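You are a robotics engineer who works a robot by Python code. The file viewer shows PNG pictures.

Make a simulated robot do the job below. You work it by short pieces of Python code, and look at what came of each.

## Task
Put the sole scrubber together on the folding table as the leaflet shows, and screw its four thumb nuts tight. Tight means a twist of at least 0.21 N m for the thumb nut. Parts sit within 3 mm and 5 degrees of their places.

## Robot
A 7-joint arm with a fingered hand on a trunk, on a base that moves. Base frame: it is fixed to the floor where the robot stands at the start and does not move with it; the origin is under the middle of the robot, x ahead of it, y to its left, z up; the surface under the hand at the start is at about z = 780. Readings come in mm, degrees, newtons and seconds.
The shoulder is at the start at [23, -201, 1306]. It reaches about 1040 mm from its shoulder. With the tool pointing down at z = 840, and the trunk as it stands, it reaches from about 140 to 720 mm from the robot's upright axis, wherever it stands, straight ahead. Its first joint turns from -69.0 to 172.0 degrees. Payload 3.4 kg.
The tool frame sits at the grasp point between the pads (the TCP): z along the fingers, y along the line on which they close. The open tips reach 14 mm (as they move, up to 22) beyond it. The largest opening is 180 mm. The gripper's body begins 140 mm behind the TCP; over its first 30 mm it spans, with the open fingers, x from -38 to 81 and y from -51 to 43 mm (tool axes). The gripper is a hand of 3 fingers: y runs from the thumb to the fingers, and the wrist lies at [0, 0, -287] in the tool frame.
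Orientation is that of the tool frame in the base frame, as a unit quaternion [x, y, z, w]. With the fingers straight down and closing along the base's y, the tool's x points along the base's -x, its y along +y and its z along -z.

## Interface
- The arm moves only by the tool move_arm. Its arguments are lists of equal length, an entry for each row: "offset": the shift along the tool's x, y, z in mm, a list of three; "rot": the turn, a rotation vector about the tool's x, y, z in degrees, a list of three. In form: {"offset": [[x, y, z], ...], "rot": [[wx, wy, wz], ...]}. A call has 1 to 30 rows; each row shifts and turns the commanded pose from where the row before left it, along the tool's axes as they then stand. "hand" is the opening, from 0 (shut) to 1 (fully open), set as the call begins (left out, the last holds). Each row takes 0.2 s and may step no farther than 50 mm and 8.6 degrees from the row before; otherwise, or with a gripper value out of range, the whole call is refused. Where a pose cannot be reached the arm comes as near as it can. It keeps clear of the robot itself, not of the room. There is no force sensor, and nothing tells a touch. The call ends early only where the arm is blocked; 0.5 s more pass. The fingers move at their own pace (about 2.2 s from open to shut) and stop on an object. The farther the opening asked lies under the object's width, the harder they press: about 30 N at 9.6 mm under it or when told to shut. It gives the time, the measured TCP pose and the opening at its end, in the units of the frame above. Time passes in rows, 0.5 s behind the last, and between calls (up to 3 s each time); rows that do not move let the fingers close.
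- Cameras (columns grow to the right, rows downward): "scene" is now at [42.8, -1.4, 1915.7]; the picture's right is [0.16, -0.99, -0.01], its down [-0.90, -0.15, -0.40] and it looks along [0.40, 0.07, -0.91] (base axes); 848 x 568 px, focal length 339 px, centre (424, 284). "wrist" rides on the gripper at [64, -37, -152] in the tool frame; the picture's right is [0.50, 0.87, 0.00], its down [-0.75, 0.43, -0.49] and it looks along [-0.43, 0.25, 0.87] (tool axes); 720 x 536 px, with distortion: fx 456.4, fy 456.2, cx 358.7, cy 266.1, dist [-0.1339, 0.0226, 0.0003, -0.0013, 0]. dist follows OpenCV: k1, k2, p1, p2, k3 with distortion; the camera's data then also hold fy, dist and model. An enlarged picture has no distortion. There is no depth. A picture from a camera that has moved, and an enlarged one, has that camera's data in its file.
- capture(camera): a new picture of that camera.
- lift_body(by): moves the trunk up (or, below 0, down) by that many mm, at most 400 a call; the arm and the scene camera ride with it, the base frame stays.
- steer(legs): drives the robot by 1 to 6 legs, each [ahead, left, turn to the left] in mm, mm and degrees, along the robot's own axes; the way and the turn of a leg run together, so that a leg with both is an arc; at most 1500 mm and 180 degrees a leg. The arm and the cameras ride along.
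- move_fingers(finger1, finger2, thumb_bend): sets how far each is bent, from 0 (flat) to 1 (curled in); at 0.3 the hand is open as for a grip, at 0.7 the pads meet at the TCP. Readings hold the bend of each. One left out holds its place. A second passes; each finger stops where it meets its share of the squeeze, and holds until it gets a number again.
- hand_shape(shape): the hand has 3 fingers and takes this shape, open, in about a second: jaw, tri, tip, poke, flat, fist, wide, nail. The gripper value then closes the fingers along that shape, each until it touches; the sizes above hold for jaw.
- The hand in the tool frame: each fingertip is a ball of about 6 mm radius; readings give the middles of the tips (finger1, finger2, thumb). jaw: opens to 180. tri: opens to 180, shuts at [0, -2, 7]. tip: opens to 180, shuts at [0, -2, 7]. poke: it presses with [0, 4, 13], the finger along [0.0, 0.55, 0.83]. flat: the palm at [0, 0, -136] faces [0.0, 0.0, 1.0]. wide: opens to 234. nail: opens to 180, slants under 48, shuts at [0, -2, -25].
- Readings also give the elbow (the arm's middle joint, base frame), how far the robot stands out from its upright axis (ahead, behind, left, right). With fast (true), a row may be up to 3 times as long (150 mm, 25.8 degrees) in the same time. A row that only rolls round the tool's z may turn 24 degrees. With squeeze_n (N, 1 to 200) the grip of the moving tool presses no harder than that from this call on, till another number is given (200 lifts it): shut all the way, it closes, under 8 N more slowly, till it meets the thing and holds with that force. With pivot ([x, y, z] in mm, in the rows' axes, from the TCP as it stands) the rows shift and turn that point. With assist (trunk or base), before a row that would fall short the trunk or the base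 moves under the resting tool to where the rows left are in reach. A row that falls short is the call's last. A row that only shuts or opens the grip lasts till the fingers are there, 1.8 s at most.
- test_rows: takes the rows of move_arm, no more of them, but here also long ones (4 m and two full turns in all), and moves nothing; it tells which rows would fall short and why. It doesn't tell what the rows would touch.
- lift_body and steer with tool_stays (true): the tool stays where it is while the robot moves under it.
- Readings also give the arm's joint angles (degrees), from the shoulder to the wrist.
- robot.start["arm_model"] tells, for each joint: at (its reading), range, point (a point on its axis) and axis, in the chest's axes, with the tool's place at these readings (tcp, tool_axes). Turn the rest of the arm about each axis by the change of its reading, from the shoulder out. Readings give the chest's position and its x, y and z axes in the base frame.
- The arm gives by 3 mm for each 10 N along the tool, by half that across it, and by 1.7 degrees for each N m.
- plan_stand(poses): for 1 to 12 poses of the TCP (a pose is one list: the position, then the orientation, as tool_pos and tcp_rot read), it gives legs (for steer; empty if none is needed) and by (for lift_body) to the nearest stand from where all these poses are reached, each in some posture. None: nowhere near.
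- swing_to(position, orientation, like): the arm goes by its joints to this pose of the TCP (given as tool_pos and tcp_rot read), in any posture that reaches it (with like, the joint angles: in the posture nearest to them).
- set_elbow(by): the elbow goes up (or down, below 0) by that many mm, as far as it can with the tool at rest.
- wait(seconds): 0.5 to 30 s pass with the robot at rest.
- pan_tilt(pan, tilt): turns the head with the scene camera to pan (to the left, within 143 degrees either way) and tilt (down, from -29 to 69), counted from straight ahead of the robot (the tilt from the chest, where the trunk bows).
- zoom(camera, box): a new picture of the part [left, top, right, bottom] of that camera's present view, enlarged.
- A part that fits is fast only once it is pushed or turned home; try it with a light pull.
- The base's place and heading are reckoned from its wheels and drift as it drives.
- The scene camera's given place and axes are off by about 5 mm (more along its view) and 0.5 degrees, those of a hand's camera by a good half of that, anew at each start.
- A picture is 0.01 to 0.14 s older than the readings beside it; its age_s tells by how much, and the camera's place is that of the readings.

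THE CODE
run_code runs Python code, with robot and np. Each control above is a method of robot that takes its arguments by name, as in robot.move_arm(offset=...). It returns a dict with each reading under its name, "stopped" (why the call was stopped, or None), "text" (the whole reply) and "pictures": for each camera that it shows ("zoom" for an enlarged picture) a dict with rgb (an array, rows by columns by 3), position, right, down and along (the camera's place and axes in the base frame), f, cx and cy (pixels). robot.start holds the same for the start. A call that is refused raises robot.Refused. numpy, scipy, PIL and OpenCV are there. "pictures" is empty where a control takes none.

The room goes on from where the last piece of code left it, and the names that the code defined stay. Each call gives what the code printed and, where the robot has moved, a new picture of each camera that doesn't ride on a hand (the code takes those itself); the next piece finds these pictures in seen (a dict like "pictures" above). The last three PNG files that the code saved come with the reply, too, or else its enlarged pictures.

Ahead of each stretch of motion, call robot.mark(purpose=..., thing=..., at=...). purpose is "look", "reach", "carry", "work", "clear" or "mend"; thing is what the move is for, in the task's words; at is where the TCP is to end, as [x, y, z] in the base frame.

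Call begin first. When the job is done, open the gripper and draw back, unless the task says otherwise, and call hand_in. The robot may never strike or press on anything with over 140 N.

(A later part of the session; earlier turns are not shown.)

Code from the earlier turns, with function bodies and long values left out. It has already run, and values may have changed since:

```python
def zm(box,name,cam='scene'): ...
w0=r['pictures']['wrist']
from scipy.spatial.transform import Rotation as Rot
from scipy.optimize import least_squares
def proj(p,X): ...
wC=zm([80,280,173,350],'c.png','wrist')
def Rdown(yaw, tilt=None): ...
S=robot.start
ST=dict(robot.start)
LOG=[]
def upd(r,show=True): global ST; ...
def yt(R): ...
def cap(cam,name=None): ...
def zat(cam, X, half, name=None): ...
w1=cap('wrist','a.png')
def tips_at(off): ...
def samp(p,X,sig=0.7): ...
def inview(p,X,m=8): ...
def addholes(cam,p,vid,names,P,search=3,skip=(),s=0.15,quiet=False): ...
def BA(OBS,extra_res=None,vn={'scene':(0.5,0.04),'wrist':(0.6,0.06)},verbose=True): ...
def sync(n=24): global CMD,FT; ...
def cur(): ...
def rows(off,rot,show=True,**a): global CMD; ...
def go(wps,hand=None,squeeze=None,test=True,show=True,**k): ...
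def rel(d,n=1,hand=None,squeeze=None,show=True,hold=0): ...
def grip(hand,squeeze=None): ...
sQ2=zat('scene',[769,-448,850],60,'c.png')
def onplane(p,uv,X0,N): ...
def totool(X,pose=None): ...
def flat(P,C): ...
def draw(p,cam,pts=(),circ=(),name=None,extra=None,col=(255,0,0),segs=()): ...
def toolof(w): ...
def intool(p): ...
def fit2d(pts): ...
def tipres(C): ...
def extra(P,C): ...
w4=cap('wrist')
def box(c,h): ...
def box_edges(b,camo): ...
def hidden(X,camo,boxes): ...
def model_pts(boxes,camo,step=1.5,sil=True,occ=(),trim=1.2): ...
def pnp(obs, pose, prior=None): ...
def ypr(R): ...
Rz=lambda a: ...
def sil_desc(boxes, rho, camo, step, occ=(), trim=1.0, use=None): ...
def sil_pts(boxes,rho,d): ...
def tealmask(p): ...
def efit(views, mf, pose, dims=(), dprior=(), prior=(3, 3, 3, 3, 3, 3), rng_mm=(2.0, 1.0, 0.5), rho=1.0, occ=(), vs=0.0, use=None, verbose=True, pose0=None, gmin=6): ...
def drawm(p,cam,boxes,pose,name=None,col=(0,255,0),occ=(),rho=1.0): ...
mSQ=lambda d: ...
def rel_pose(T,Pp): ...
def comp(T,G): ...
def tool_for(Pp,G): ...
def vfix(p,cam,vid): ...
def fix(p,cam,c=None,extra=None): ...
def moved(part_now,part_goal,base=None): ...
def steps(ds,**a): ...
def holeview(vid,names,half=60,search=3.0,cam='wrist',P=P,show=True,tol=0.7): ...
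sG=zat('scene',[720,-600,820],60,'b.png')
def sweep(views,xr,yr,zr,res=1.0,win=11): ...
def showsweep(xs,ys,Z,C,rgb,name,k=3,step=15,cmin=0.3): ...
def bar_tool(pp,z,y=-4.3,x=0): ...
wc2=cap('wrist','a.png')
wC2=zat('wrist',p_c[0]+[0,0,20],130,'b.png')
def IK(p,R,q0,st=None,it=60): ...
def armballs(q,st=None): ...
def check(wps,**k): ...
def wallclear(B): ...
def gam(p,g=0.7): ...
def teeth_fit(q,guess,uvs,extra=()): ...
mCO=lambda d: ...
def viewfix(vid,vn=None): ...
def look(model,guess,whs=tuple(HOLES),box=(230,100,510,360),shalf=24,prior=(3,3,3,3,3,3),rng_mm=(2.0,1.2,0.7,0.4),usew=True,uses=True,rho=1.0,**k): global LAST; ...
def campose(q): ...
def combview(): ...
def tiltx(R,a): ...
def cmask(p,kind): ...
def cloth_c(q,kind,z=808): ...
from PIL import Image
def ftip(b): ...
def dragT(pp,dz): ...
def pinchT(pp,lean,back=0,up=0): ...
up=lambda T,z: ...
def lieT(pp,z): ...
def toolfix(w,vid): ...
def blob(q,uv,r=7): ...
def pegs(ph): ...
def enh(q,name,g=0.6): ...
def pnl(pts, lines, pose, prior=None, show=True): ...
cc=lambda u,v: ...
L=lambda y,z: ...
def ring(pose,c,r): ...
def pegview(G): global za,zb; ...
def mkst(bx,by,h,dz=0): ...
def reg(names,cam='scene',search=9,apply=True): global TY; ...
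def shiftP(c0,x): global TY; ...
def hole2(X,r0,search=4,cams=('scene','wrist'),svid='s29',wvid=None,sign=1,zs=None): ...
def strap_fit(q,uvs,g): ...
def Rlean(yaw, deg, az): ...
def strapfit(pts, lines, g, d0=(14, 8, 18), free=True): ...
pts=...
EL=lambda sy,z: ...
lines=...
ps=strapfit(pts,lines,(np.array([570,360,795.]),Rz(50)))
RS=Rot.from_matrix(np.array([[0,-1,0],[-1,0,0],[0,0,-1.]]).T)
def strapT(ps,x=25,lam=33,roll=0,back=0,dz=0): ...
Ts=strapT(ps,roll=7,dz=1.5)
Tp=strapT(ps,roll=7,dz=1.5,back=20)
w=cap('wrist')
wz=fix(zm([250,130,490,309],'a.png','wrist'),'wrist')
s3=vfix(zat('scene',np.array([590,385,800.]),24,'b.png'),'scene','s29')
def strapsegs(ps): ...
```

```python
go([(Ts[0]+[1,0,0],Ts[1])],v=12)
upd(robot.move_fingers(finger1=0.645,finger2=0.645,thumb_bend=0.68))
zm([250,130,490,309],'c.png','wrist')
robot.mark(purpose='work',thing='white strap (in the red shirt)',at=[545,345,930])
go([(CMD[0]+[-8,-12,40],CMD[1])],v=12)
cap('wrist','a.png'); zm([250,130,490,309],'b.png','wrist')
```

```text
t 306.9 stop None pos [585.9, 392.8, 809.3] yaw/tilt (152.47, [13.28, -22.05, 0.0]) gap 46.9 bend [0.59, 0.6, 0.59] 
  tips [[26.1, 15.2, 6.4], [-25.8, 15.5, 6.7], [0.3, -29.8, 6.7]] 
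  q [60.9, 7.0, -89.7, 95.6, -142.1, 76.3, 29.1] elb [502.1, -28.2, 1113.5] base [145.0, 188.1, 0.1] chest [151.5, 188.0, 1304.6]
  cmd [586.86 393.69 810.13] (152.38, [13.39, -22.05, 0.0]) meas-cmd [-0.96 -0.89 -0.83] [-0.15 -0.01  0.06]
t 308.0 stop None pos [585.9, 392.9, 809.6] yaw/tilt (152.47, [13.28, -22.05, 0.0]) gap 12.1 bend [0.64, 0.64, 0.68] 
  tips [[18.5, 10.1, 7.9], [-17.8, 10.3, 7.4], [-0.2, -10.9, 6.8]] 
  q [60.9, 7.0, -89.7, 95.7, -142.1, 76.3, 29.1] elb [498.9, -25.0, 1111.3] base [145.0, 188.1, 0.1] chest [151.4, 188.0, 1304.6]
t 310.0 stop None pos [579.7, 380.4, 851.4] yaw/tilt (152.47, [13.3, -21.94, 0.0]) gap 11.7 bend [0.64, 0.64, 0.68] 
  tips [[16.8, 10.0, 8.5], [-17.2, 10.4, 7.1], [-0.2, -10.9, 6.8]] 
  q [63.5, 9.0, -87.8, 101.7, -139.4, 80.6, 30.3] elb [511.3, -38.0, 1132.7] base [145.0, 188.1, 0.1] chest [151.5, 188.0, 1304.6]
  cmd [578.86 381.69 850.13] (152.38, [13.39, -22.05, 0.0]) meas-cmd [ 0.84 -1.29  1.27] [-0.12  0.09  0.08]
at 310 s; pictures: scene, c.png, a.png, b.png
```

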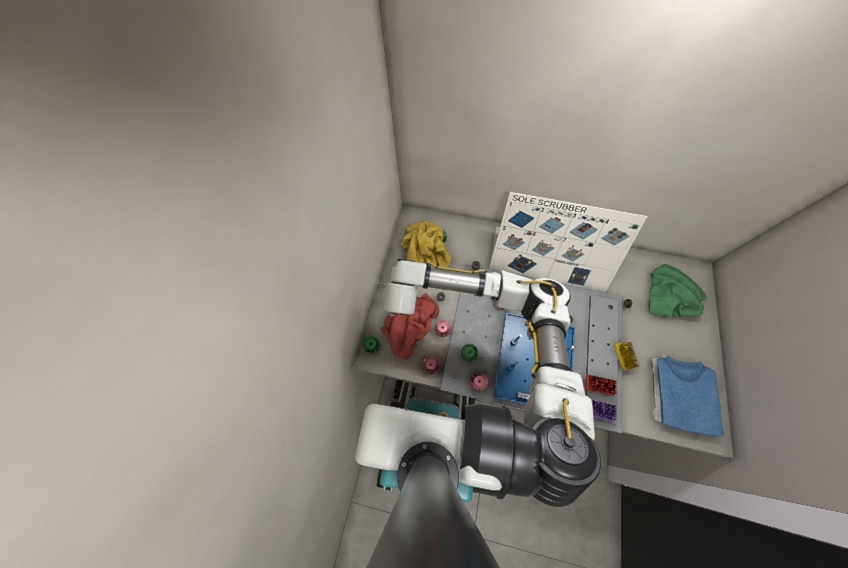

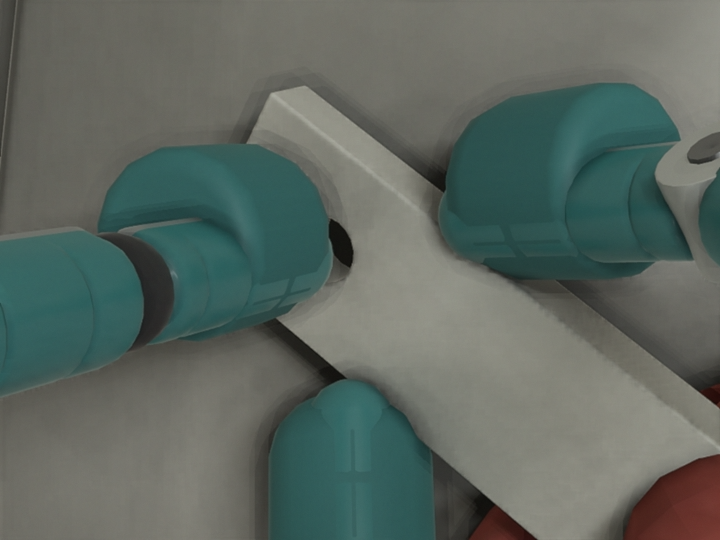

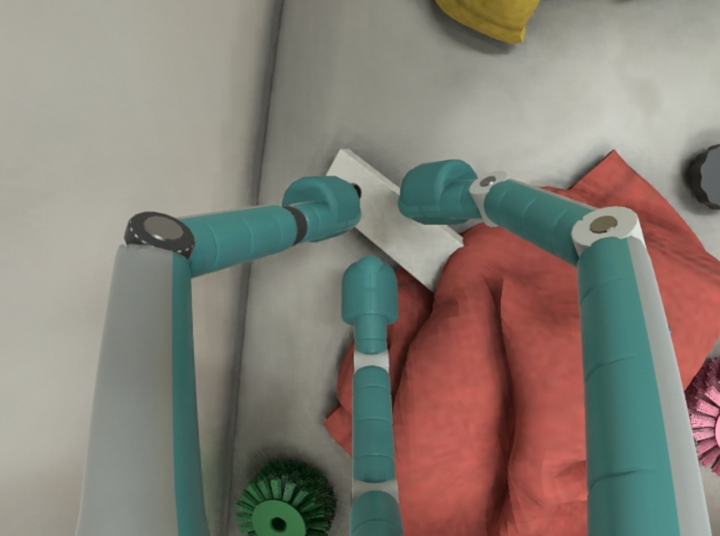

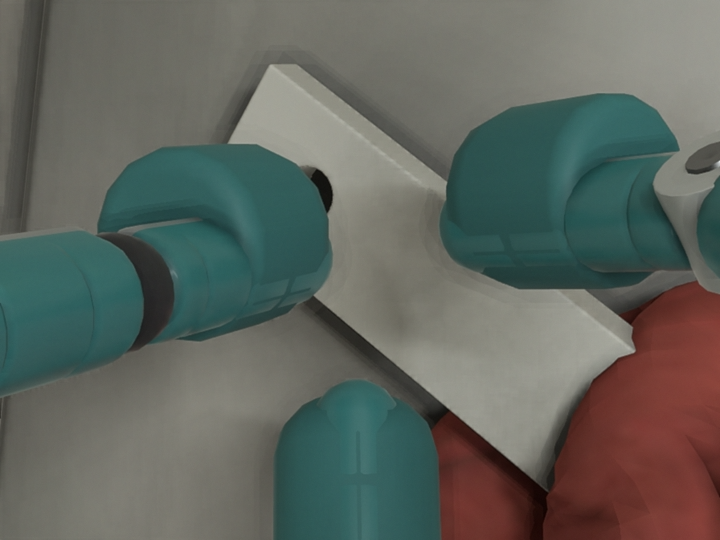

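```python
w=cap('wrist'); wz=fix(zm([270,130,510,309],'a.png','wrist'),'wrist')
T=toolof(w); tips=np.array(ST['fingertips'])
draw(wz,None,segs=strapsegs(ps),circ=[(T[0]+T[1].apply(t),6) for t in tips],name='a.png')
Tg=(np.array([585.9,392.9,809.6]),Ts[1])
print([ps[1].inv().apply(Tg[0]+Tg[1].apply(t)-ps[0]) for t in([18.5,10.1,7.9],[-17.8,10.3,7.4],[-0.2,-10.9,6.8])])
for l in LOG[-3:]: print(l['time'],l['tool_pos'],l['fingertips'])
```

```text
[array([ 26.13, -18.57,  -5.51]), array([25.69, 17.42, -0.77]), array([43.14, -1.52,  9.04])]
306.9 [585.9, 392.8, 809.3] [[26.1, 15.2, 6.4], [-25.8, 15.5, 6.7], [0.3, -29.8, 6.7]]
308.0 [585.9, 392.9, 809.6] [[18.5, 10.1, 7.9], [-17.8, 10.3, 7.4], [-0.2, -10.9, 6.8]]
310.0 [579.7, 380.4, 851.4] [[16.8, 10.0, 8.5], [-17.2, 10.4, 7.1], [-0.2, -10.9, 6.8]]
at 310 s; pictures: a.png
```

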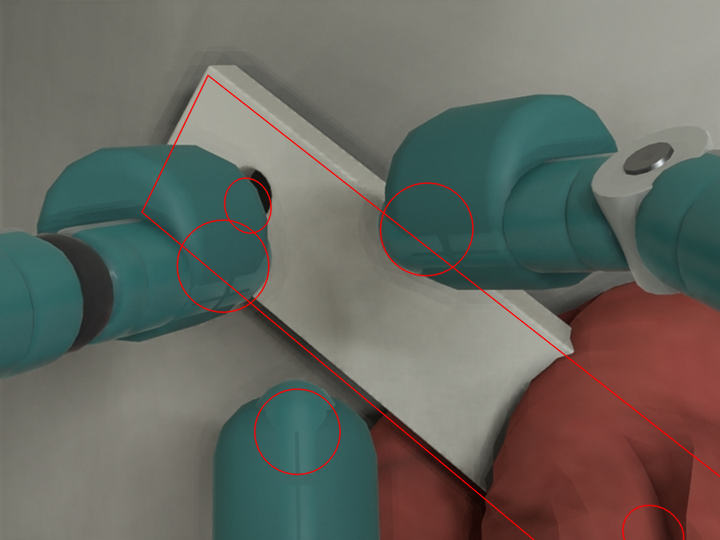

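```python
robot.mark(purpose='mend',thing='white strap (in the red shirt)',at=[586,394,807])
Ts=strapT(ps,roll=2,dz=-0.3); Tp=strapT(ps,roll=2,dz=-0.3,back=14)
go([(Tp[0]+[1,0,0],Tp[1]),(Ts[0]+[1,0,0],Ts[1])],hand=0.255,v=9,blend=6)
upd(robot.move_fingers(finger1=0.665,finger2=0.665,thumb_bend=0.68))
zm([250,130,490,309],'c.png','wrist')
robot.mark(purpose='work',thing='white strap (in the red shirt)',at=[545,345,930])
go([(CMD[0]+[-5,-8,25],CMD[1])],v=8)
cap('wrist','a.png'); zm([250,130,490,309],'b.png','wrist')
```

```text
t 312.1 stop None pos [586.1, 392.8, 807.7] yaw/tilt (154.39, [11.73, -25.69, 0.0]) gap 45.7 bend [0.6, 0.6, 0.6] 
  tips [[25.6, 14.0, 8.0], [-25.4, 13.9, 7.2], [-0.3, -28.8, 6.8]] 
  q [61.3, 5.5, -91.9, 96.8, -146.4, 78.8, 30.8] elb [503.0, -14.9, 1115.0] base [145.0, 188.1, 0.1] chest [151.4, 188.1, 1304.6]
  cmd [586.33 393.6  808.19] (154.29, [11.39, -25.86, 0.0]) meas-cmd [-0.23 -0.8  -0.49] [0.27 0.15 0.18]
t 313.4 stop None pos [586.3, 392.6, 807.6] yaw/tilt (154.25, [11.7, -25.72, 0.0]) gap 12.1 bend [0.64, 0.65, 0.68] 
  tips [[17.2, 8.8, 8.2], [-15.8, 8.0, 8.4], [-0.1, -11.3, 6.8]] 
  q [61.3, 5.6, -91.9, 96.8, -146.4, 78.8, 30.7] elb [503.0, -14.9, 1115.0] base [145.0, 188.1, 0.1] chest [151.4, 188.2, 1304.6]
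t 315.2 stop None pos [579.4, 385.1, 832.8] yaw/tilt (154.37, [11.31, -25.97, 0.0]) gap 15.3 bend [0.63, 0.67, 0.68] 
  tips [[20.0, 10.9, 8.7], [-10.7, 7.9, 6.2], [-0.1, -11.3, 6.8]] 
  q [63.0, 6.6, -90.8, 100.5, -144.7, 81.9, 31.3] elb [507.9, -23.8, 1125.5] base [145.0, 188.1, 0.1] chest [151.4, 188.1, 1304.6]
  cmd [581.33 385.6  833.19] (154.29, [11.39, -25.86, 0.0]) meas-cmd [-1.93 -0.5  -0.39] [-0.11 -0.13  0.04]
at 315 s; pictures: scene, c.png, a.png, b.png
```

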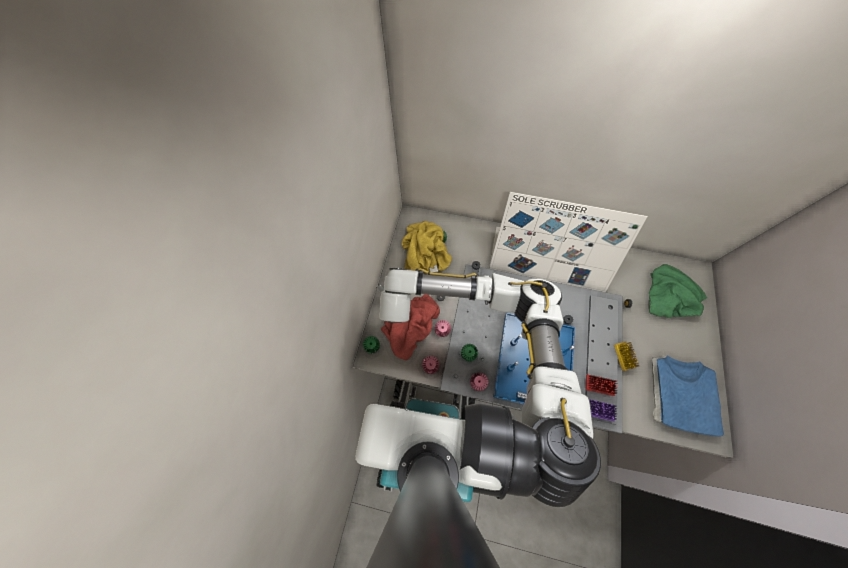

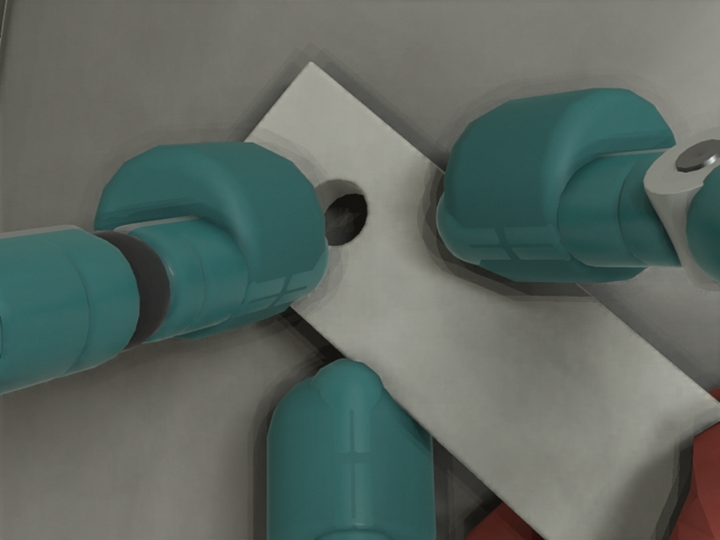

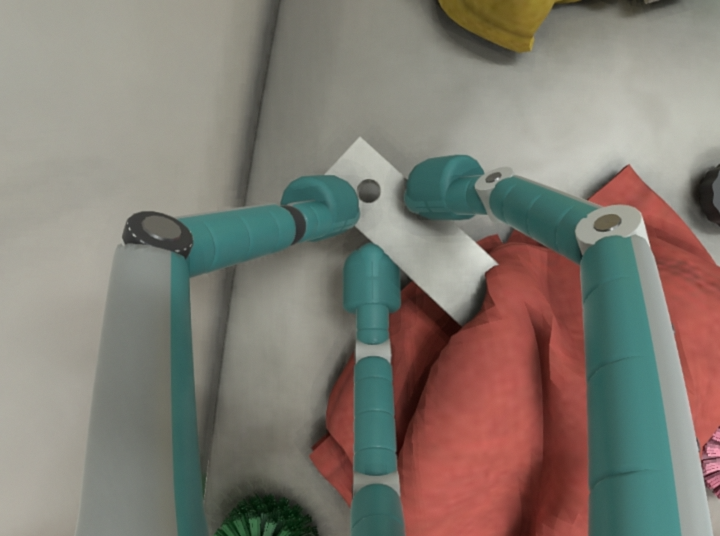

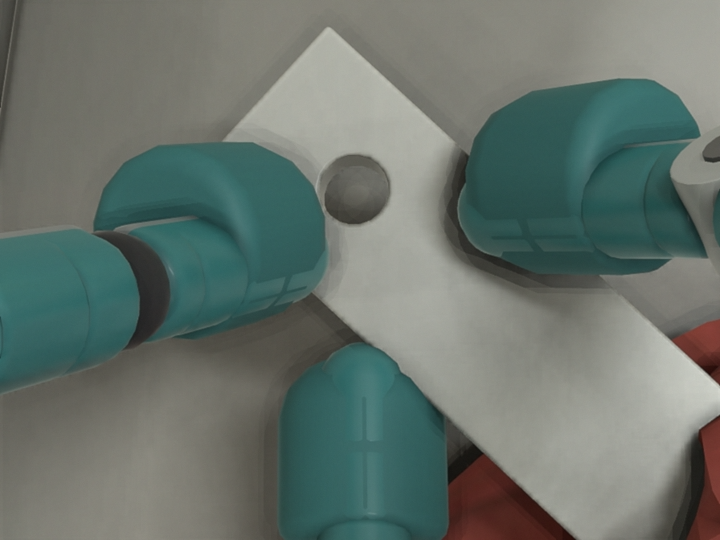

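```python
wp=[(np.array([560,355,900.]),CMD[1]),(np.array([535,330,965.]),Rlean(150,12,30))]
check(wp); go(wp,v=14,blend=20)
cap('wrist','a.png'); zat('scene',np.array([520,300,840.]),70,'b.png')
```

```text
rows 7 q end [  71.   11.  -77.  107. -117.   98.   31.] err 0.2 clear {'right': (618, 'elbow'), 'left': (59, 'hand'), 'far': (357, 'elbow'), 'table': (168, 'hand')} | every row is in reach
t 318.2 stop None pos [535.6, 328.8, 963.8] yaw/tilt (150.17, [6.1, -10.54, 0.0]) gap 9.9 bend [0.66, 0.66, 0.68] 
  tips [[14.1, 9.4, 7.3], [-13.0, 7.5, 7.8], [-0.1, -11.3, 6.8]] 
  q [70.8, 10.2, -77.2, 107.4, -117.5, 98.4, 30.8] elb [533.7, -47.0, 1179.8] base [145.0, 188.1, 0.1] chest [151.6, 187.8, 1304.6]
  cmd [535. 330. 965.] (150.0, [6.0, -10.39, 0.0]) meas-cmd [ 0.6 -1.2 -1.2] [ 0.07 -0.16  0.17]
at 318 s; pictures: scene, a.png, b.png
```

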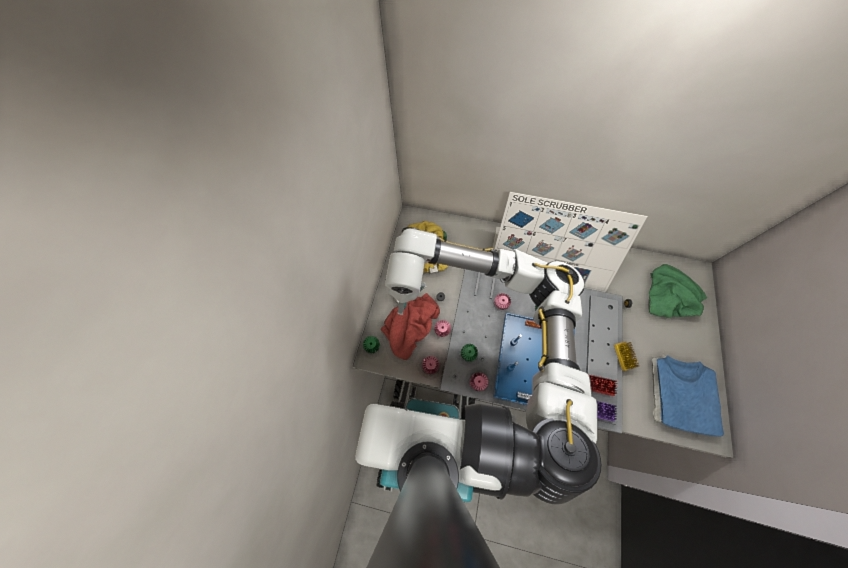

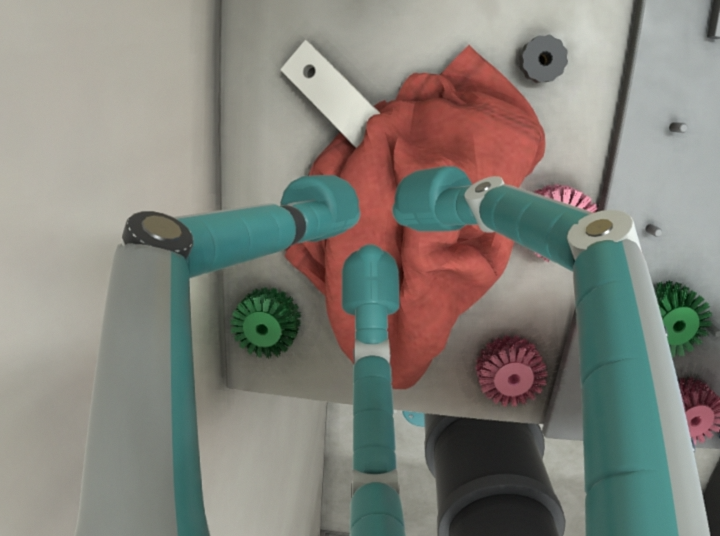

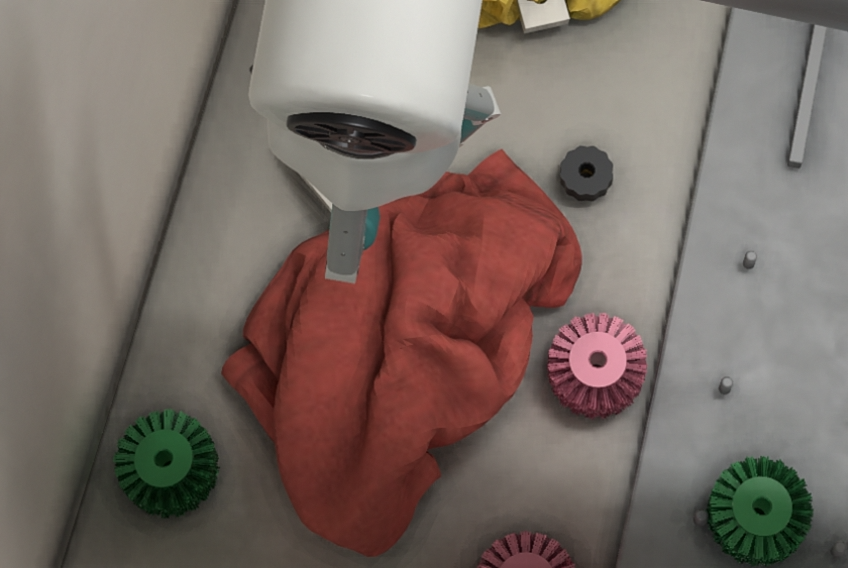

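```python
robot.mark(purpose='mend',thing='red shirt (to find the white plug)',at=[578,270,810])
wp=[(np.array([578,270,880.]),Rdown(95)),(np.array([578,270,810.]),Rdown(95))]
check(wp); go(wp,hand=0.33,blend=20,v=30)
rel([0,0,0],1,hand=0.05,squeeze=15,hold=9)
cap('wrist','c.png')
if ST['finger_gap']<20:
    go([(np.array([560,290,900.]),Rdown(95))],v=14)
cap('wrist','a.png'); zat('scene',np.array([520,300,840.]),70,'b.png')
```

```text
rows 12 q end [  55.   15.  -75.   89. -124.   94.   64.] err 0.1 clear {'right': (588, 'elbow'), 'left': (94, 'hand'), 'far': (294, 'wrist'), 'table': (150, 'hand')} | every row is in reach
t 321.3 stop None pos [578.2, 268.4, 809.6] yaw/tilt (95.43, [0.07, 0.25, 0.0]) gap 58.6 bend [0.57, 0.57, 0.57] 
  tips [[31.6, 18.4, 7.0], [-31.1, 18.1, 7.4], [0.5, -36.2, 6.4]] 
  q [56.1, 14.5, -75.5, 88.7, -123.5, 93.3, 63.9] elb [485.1, -73.4, 1095.4] base [145.0, 188.1, 0.1] chest [151.6, 187.3, 1305.0]
  cmd [578. 270. 810.] (95.0, [0.0, 0.0, 0.0]) meas-cmd [ 0.2 -1.6 -0.4] [0.07 0.25 0.43]
t 323.9 stop None pos [578.0, 268.4, 809.4] yaw/tilt (95.43, [-0.01, 0.16, 0.0]) gap 15.2 bend [0.7, 0.69, 0.67] 
  tips [[7.6, 3.2, 5.4], [-8.5, 4.9, 4.3], [0.6, -8.0, 4.4]] 
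  q [56.1, 14.5, -75.5, 88.8, -123.6, 93.3, 63.9] elb [485.1, -73.4, 1095.4] base [145.0, 188.1, 0.1] chest [151.6, 187.4, 1305.0]
  cmd [578. 270. 810.] (95.0, [0.0, 0.0, 0.0]) meas-cmd [ 0.  -1.6 -0.6] [-0.01  0.16  0.43]
t 326.2 stop None pos [560.5, 289.7, 900.8] yaw/tilt (95.43, [-0.01, 0.16, 0.0]) gap 15.2 bend [0.7, 0.69, 0.67] 
  tips [[7.6, 3.2, 5.4], [-8.5, 4.9, 4.3], [0.6, -8.0, 4.4]] 
  q [63.7, 12.1, -74.8, 94.4, -116.1, 100.2, 71.3] elb [513.6, -59.4, 1138.0] base [145.0, 188.1, 0.1] chest [151.8, 187.6, 1305.3]
  cmd [560. 290. 900.] (95.0, [0.0, 0.0, 0.0]) meas-cmd [ 0.5 -0.3  0.8] [-0.01  0.16  0.43]
at 326 s; pictures: scene, c.png, a.png, b.png
```

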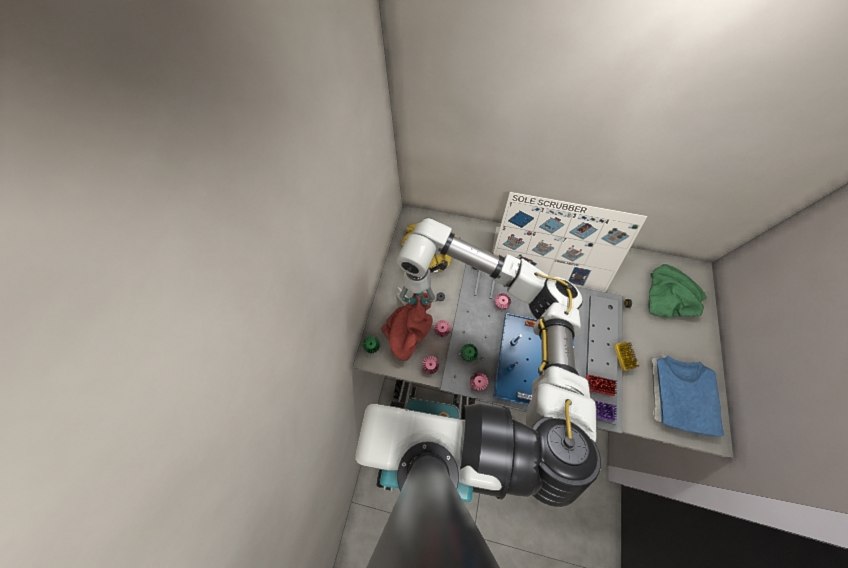

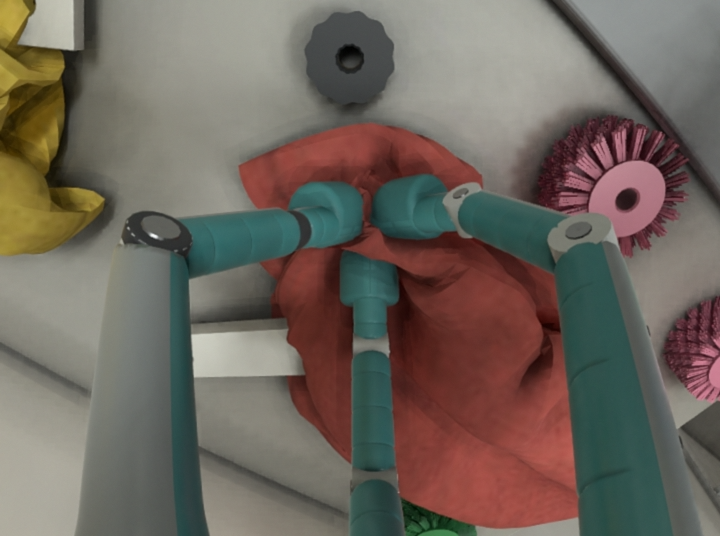

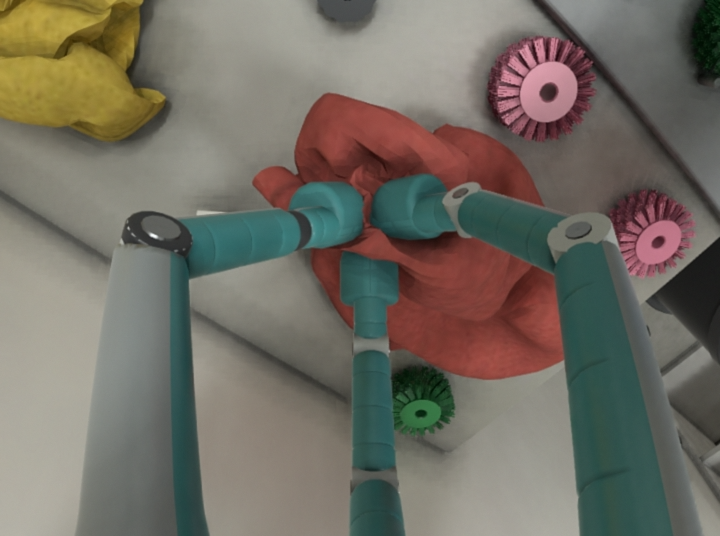

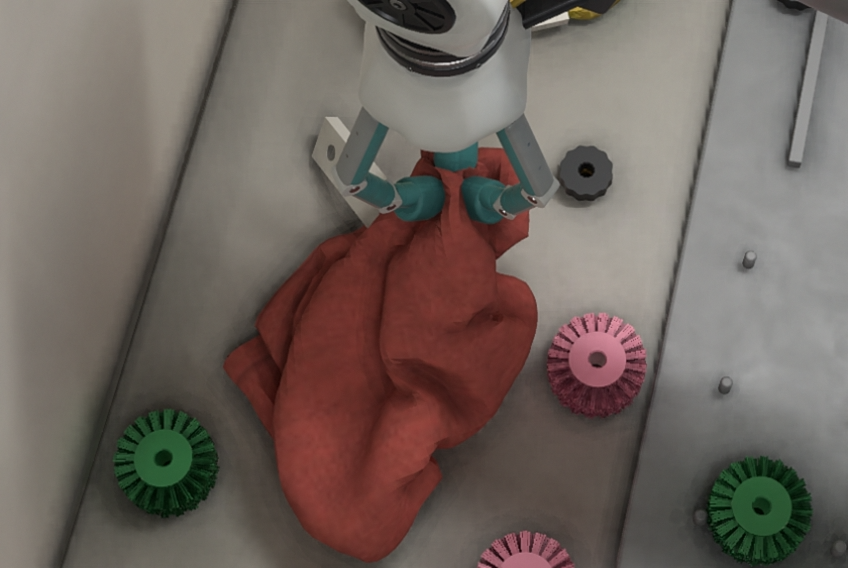

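```python
robot.mark(purpose='look',thing='white plug (in the red shirt?)',at=[545,305,1110])
wp=[(np.array([545,305,1000.]),Rdown(95)),(np.array([555,305,1110.]),Rlean(95,12,35))]
check(wp); go(wp,v=18,blend=20)
cap('wrist','a.png'); zat('scene',np.array([540,300,930.]),70,'b.png')
```

```text
rows 8 q end [  78.   10.  -61.  106. -107.  111.   82.] err 0.1 clear {'right': (609, 'elbow'), 'left': (97, 'wrist'), 'far': (311, 'wrist'), 'table': (257, 'hand')} | every row is in reach
t 330.0 stop None pos [556.1, 302.7, 1109.4] yaw/tilt (95.3, [6.95, -9.75, 0.0]) gap 15.1 bend [0.7, 0.69, 0.67] 
  tips [[7.6, 3.2, 5.4], [-8.5, 4.9, 4.3], [0.6, -8.0, 4.4]] 
  q [89.5, 13.8, -73.8, 105.5, -96.9, 99.0, 84.7] elb [549.8, -72.3, 1305.1] base [145.0, 188.1, 0.1] chest [152.3, 188.4, 1303.1]
  cmd [ 555.  305. 1110.] (95.0, [6.88, -9.83, 0.0]) meas-cmd [ 1.1 -2.3 -0.6] [0.02 0.04 0.3 ]
at 331 s; pictures: scene, a.png, b.png
```

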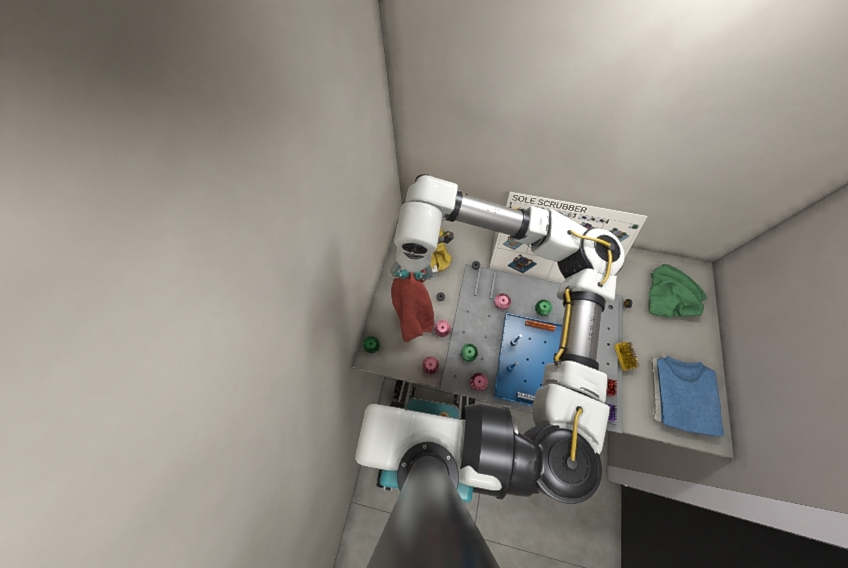

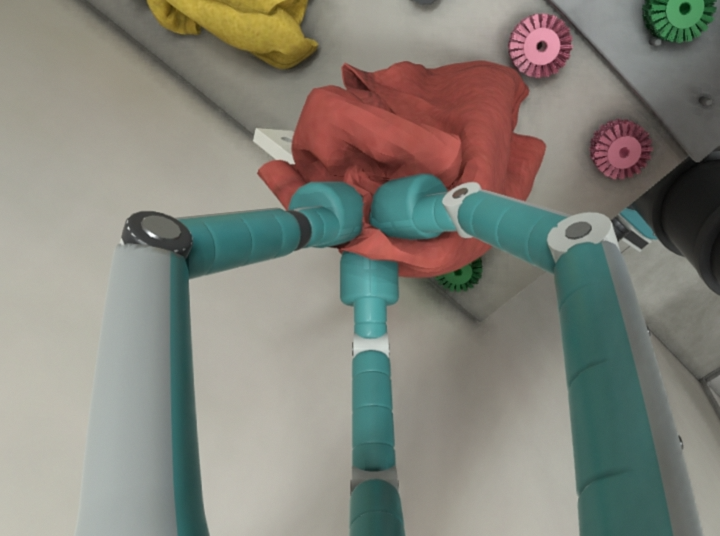

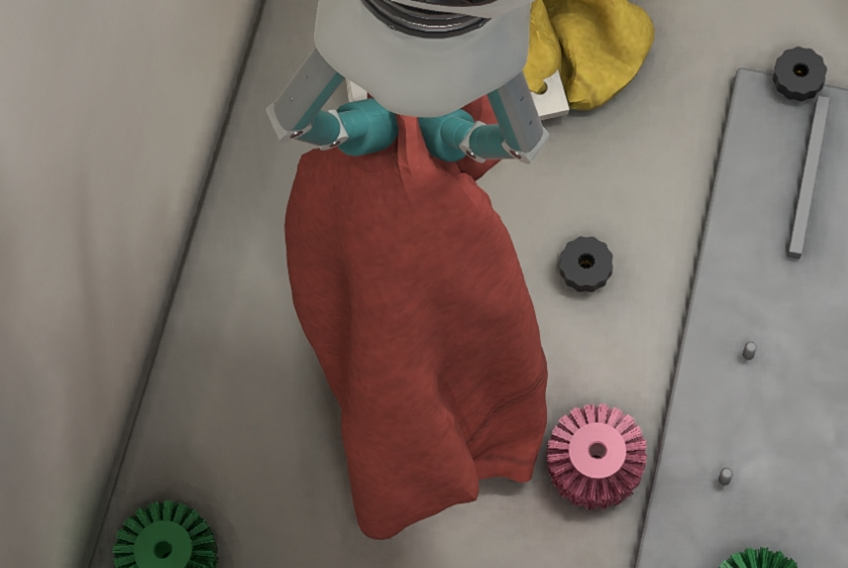

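```python
wp=[(np.array([560,305,1130.]),Rlean(185,12,35)),(np.array([565,305,1135.]),Rlean(265,12,35))]
check(wp,w=8); go(wp,v=18,w=8,blend=20)
cap('wrist','a.png'); zat('scene',np.array([555,300,960.]),60,'b.png')
```

```text
rows 24 q end [ 95.  15. -76. 103. -92.  96. -87.] err 0.0 clear {'right': (595, 'elbow'), 'left': (54, 'cam'), 'far': (337, 'elbow'), 'table': (447, 'hand')} | every row is in reach
t 339.8 stop None pos [564.6, 304.0, 1134.6] yaw/tilt (-94.97, [6.88, -9.89, 0.0]) gap 9.1 bend [0.7, 0.68, 0.69] 
  tips [[3.2, 6.2, 5.0], [-13.1, 1.0, 5.9], [0.0, -6.7, 5.5]] 
  q [95.1, 14.4, -76.3, 103.1, -92.4, 96.5, -86.5] elb [549.7, -73.8, 1338.6] base [145.0, 188.1, 0.1] chest [152.4, 188.3, 1303.1]
  cmd [ 565.  305. 1135.] (-95.0, [6.88, -9.83, 0.0]) meas-cmd [-0.4 -1.  -0.4] [-0.   -0.06  0.02]
at 341 s; pictures: scene, a.png, b.png
```

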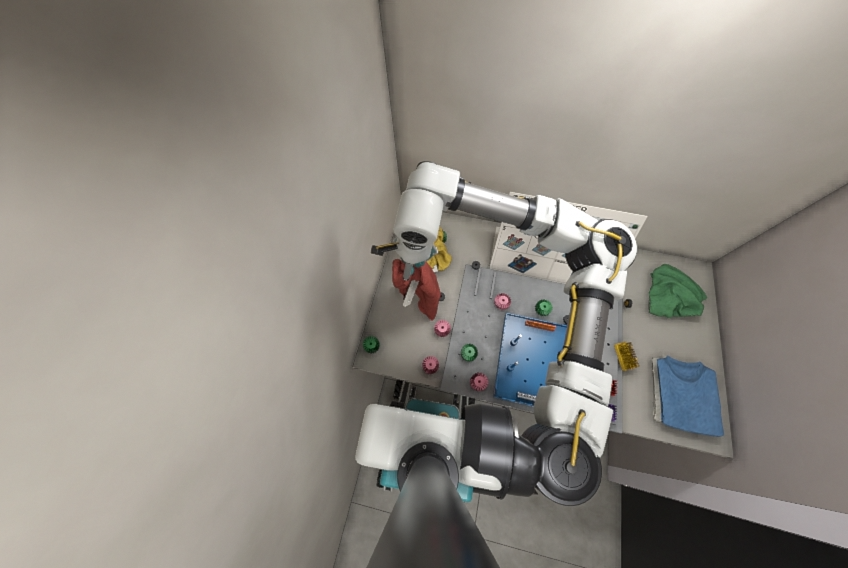

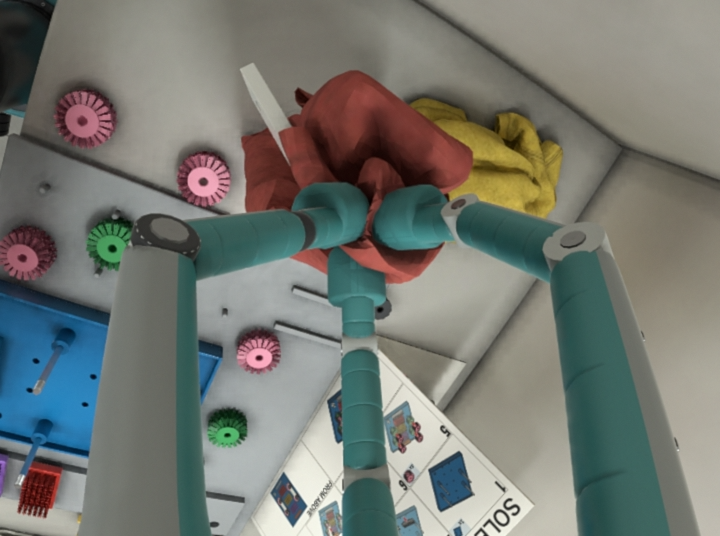

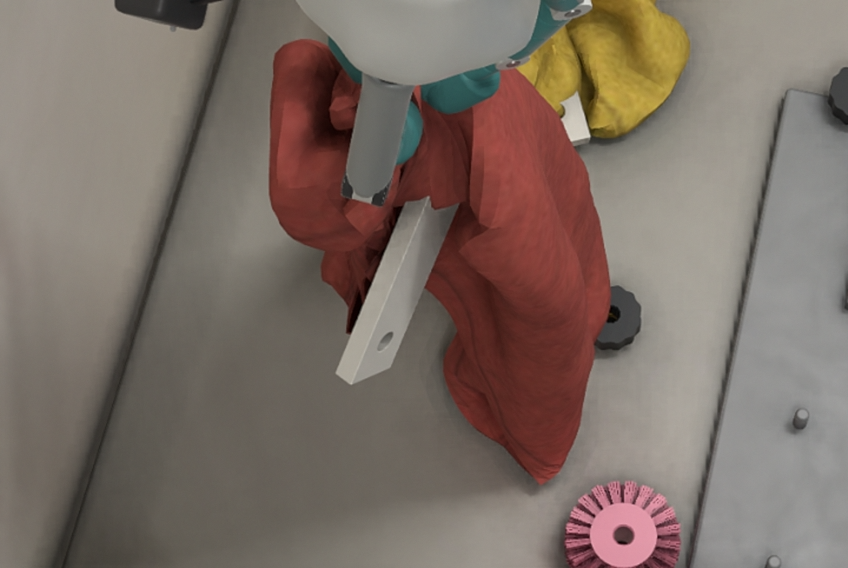

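```python
z=zm([380,250,450,325],'b.png'); enh(z,'b.png',0.55)
z=zm([220,40,480,234],'a.png','wrist'); enh(z,'a.png',0.6)
```

```text
at 344 s; pictures: b.png, a.png
```

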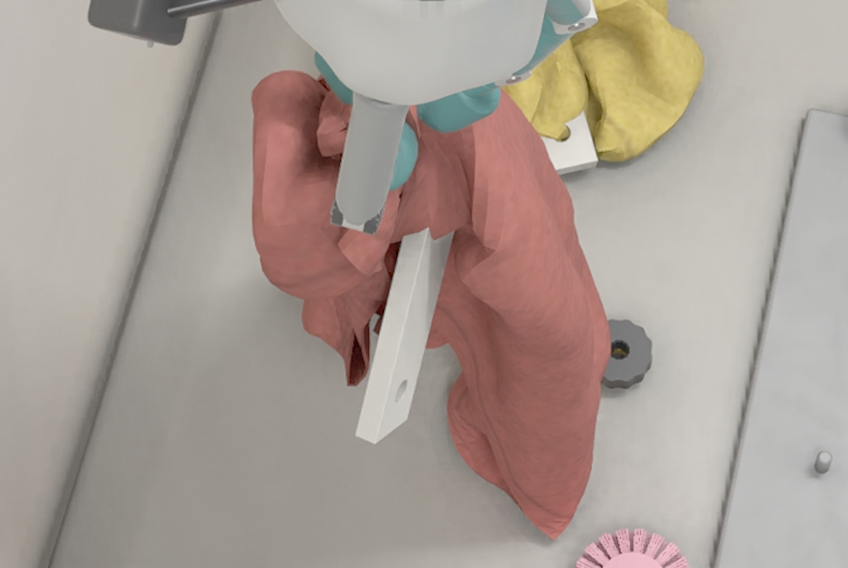

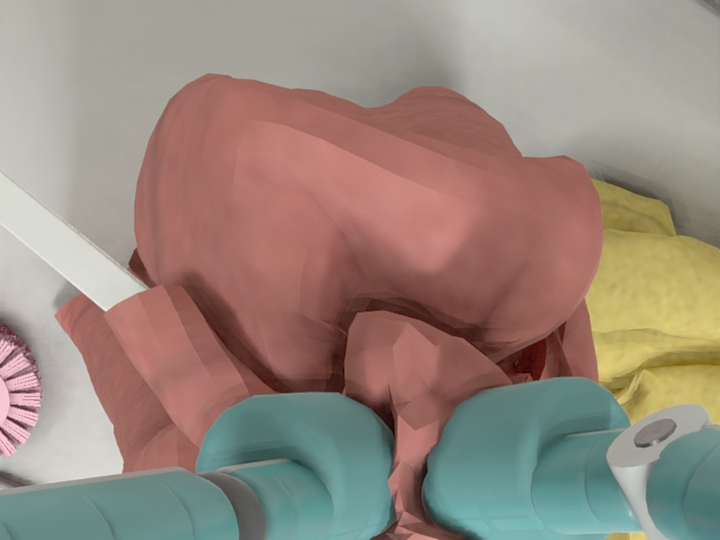

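```python
def allpics():
    out={}
    def walk(n,v,d):
        if isinstance(v,dict):
            if 'rgb' in v and 'position' in v: out.setdefault(id(v['rgb']),(n,v))
            elif d<3:
                for k,x in list(v.items()): walk(n+'.'+str(k),x,d+1)
        elif isinstance(v,(list,tuple)) and d<3 and len(v)<50:
            for i,x in enumerate(v): walk(n+'[%d]'%i,x,d+1)
    for n,v in list(globals().items()):
        if not n.startswith('__'): walk(n,v,0)
    walk('start',robot.start,0)
    return list(out.values())
AP=allpics()
for n,v in AP: print(n,np.round(v['position']),np.round(v['along'],2),round(v['f']))
```

```text
seen.scene [ 190.  196. 1914.] [ 0.4   0.07 -0.92] 339
z1 [ 596. -355. 1057.] [-0.35  0.34 -0.87] 1364
z2 [ 596. -355. 1057.] [-0.35  0.34 -0.87] 1187
za [ 454. -185.  927.] [-0.6   0.48 -0.65] 2617
zb [ 454. -185.  927.] [-0.6   0.48 -0.65] 2715
zc [ 156.   -0. 1916.] [ 0.4   0.07 -0.92] 2316
w0 [ 282. -435. 1221.] [ 0.42  0.25 -0.87] 456
wa [ 282. -435. 1221.] [ 0.42  0.25 -0.87] 917
wb [ 282. -435. 1221.] [ 0.42  0.25 -0.87] 1282
sT [  43.   -1. 1916.] [ 0.4   0.07 -0.91] 2036
wT [ 282. -435. 1221.] [ 0.42  0.25 -0.87] 808
s0 [ 180.  194. 1921.] [ 0.39  0.08 -0.92] 339
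sQ [  43.   -1. 1916.] [ 0.4   0.07 -0.91] 5420
wQ [ 282. -435. 1221.] [ 0.42  0.25 -0.87] 2944
wC [ 282. -435. 1221.] [ 0.42  0.25 -0.87] 3137
s [ 183.  199. 1923.] [ 0.39  0.07 -0.92] 3990
sq [ 180.  194. 1921.] [ 0.39  0.08 -0.92] 2317
S.pictures.scene [  43.   -1. 1916.] [ 0.4   0.07 -0.91] 339
S.pictures.wrist [ 282. -435. 1221.] [ 0.42  0.25 -0.87] 456
sB [  43.   -1. 1916.] [ 0.4   0.07 -0.91] 2047
wB [ 282. -435. 1221.] [ 0.42  0.25 -0.87] 970
w1 [ 394. -435. 1220.] [ 0.43  0.25 -0.87] 456
s1T [ 156.   -1. 1916.] [ 0.4   0.07 -0.92] 2051
w1T [ 394. -435. 1220.] [ 0.43  0.25 -0.87] 959
w [ 589.  347. 1016.] [-0.13  0.2  -0.97] 456
wQ1 [ 394. -435. 1220.] [ 0.43  0.25 -0.87] 2549
wC1 [ 394. -435. 1220.] [ 0.43  0.25 -0.87] 2148
wN1 [ 394. -435. 1220.] [ 0.43  0.25 -0.87] 2693
s1 [ 156.   -1. 1916.] [ 0.4   0.07 -0.92] 339
w2 [ 516.  225. 1111.] [-0.17  0.46 -0.87] 456
wQ2 [ 814. -508. 1036.] [-0.3   0.4  -0.87] 1940
sQ2 [ 158.   -0. 1916.] [ 0.4   0.07 -0.92] 2393
wH2 [ 814. -508. 1036.] [-0.3   0.4  -0.87] 1230
wQ2b [ 814. -508. 1036.] [-0.3   0.4  -0.87] 2709
wF [ 814. -508. 1036.] [-0.3   0.4  -0.87] 1425
sF [ 158.   -0. 1916.] [ 0.4   0.07 -0.92] 5420
w3 [ 788.  243. 1105.] [-0.25  0.3  -0.92] 456
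wz [ 588.  351. 1019.] [-0.13  0.19 -0.97] 1336
sz [ 181.  200. 1922.] [ 0.39  0.07 -0.92] 3191
w4 [ 812. -512.  960.] [-0.29  0.4  -0.87] 456
w5 [ 586. -181. 1011.] [-0.26  0.37 -0.89] 456
wz5 [ 586. -181. 1011.] [-0.26  0.37 -0.89] 919
sz5 [ 157.    2. 1915.] [ 0.4   0.07 -0.92] 4787
zh [ 586. -181. 1011.] [-0.26  0.37 -0.89] 2649
zs [ 157.   -0. 1916.] [ 0.4   0.07 -0.92] 4787
w6 [ 596. -188.  986.] [-0.31  0.39 -0.87] 456
wz6 [ 596. -188.  986.] [-0.31  0.39 -0.87] 919
sz6 [ 157.    2. 1915.] [ 0.4   0.07 -0.92] 4787
w7 [ 596. -186.  980.] [-0.31  0.39 -0.87] 456
wz7 [ 596. -186.  980.] [-0.31  0.39 -0.87] 919
sz7 [ 157.    2. 1915.] [ 0.4   0.07 -0.92] 4787
LAST.w [ 447. -185.  929.] [-0.59  0.48 -0.65] 456
LAST.q [ 454. -185.  927.] [-0.6   0.48 -0.65] 658
LAST.qs [ 150.    1. 1920.] [ 0.39  0.08 -0.92] 5420
sC [ 153.    3. 1915.] [ 0.4   0.07 -0.91] 5420
sG [ 153.    3. 1915.] [ 0.4   0.07 -0.91] 2393
wc2 [ 667. -598. 1035.] [ 0.06  0.45 -0.89] 456
wC2 [ 667. -598. 1035.] [ 0.06  0.45 -0.89] 1222
sq_s [ 157.   -2. 1915.] [ 0.4   0.07 -0.92] 5420
wC2b [ 667. -598. 1035.] [ 0.06  0.45 -0.89] 1027
wc3 [ 674. -576.  967.] [ 0.09  0.45 -0.89] 456
wc4 [ 674. -576.  967.] [ 0.09  0.45 -0.89] 456
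wc5 [ 617. -376. 1002.] [-0.22  0.44 -0.87] 456
qw [ 624. -375. 1003.] [-0.23  0.44 -0.87] 904
ob[0][0] [ 150.    2. 1921.] [ 0.39  0.08 -0.92] 5420
ob[8][0] [ 457. -177.  948.] [-0.6   0.47 -0.65] 658
szz [ 158.    1. 1914.] [ 0.4   0.07 -0.92] 5420
qs [ 149.    2. 1921.] [ 0.39  0.08 -0.92] 5420
pts[0][0] [ 600.  370. 1059.] [-0.09 -0.15 -0.98] 1599
pts[4][0] [ 182.  198. 1920.] [ 0.39  0.07 -0.92] 5420
z [ 507.  353. 1287.] [ 0.36 -0.34 -0.87] 1202
zq [ 149.    2. 1921.] [ 0.39  0.08 -0.92] 4788
zw [ 465.   36. 1151.] [-0.25  0.43 -0.87] 884
wq [ 470.   38. 1153.] [-0.26  0.43 -0.87] 744
wq0 [ 470.   38. 1153.] [-0.26  0.43 -0.87] 456
w2z [ 521.  226. 1114.] [-0.17  0.46 -0.87] 654
ys_ [ 181.  199. 1923.] [ 0.39  0.07 -0.92] 2872
sY [ 182.  198. 1923.] [ 0.39  0.07 -0.92] 2872
w3z [ 790.  247. 1109.] [-0.25  0.29 -0.92] 801
s2 [ 182.  198. 1920.] [ 0.39  0.07 -0.92] 2992
s3 [ 181.  199. 1921.] [ 0.39  0.07 -0.92] 5420
at 344 s; pictures: none, as the robot has not moved
```

```python
def tile(ims,name,cols=2,g=0.75):
    H=max(i.shape[0] for i in ims); W=max(i.shape[1] for i in ims); rws=(len(ims)+cols-1)//cols; M=np.zeros((H*rws,W*cols,3),np.uint8)
    for k,i in enumerate(ims): M[(k//cols)*H:(k//cols)*H+i.shape[0],(k%cols)*W:(k%cols)*W+i.shape[1]]=(255*(i/255.)**g).astype(np.uint8)
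    Image.fromarray(M).save(name)
tile([w0['rgb'],w1['rgb'],w4['rgb'],wc2['rgb']],'a.png')
tile([sG['rgb'],sQ2['rgb'],wC2['rgb'],wC['rgb']],'b.png')
Image.fromarray(S['pictures']['scene']['rgb'][150:480,280:700]).resize((1260,990),Image.BICUBIC).save('c.png')
```

```text
at 344 s; pictures: a.png, b.png, c.png
```

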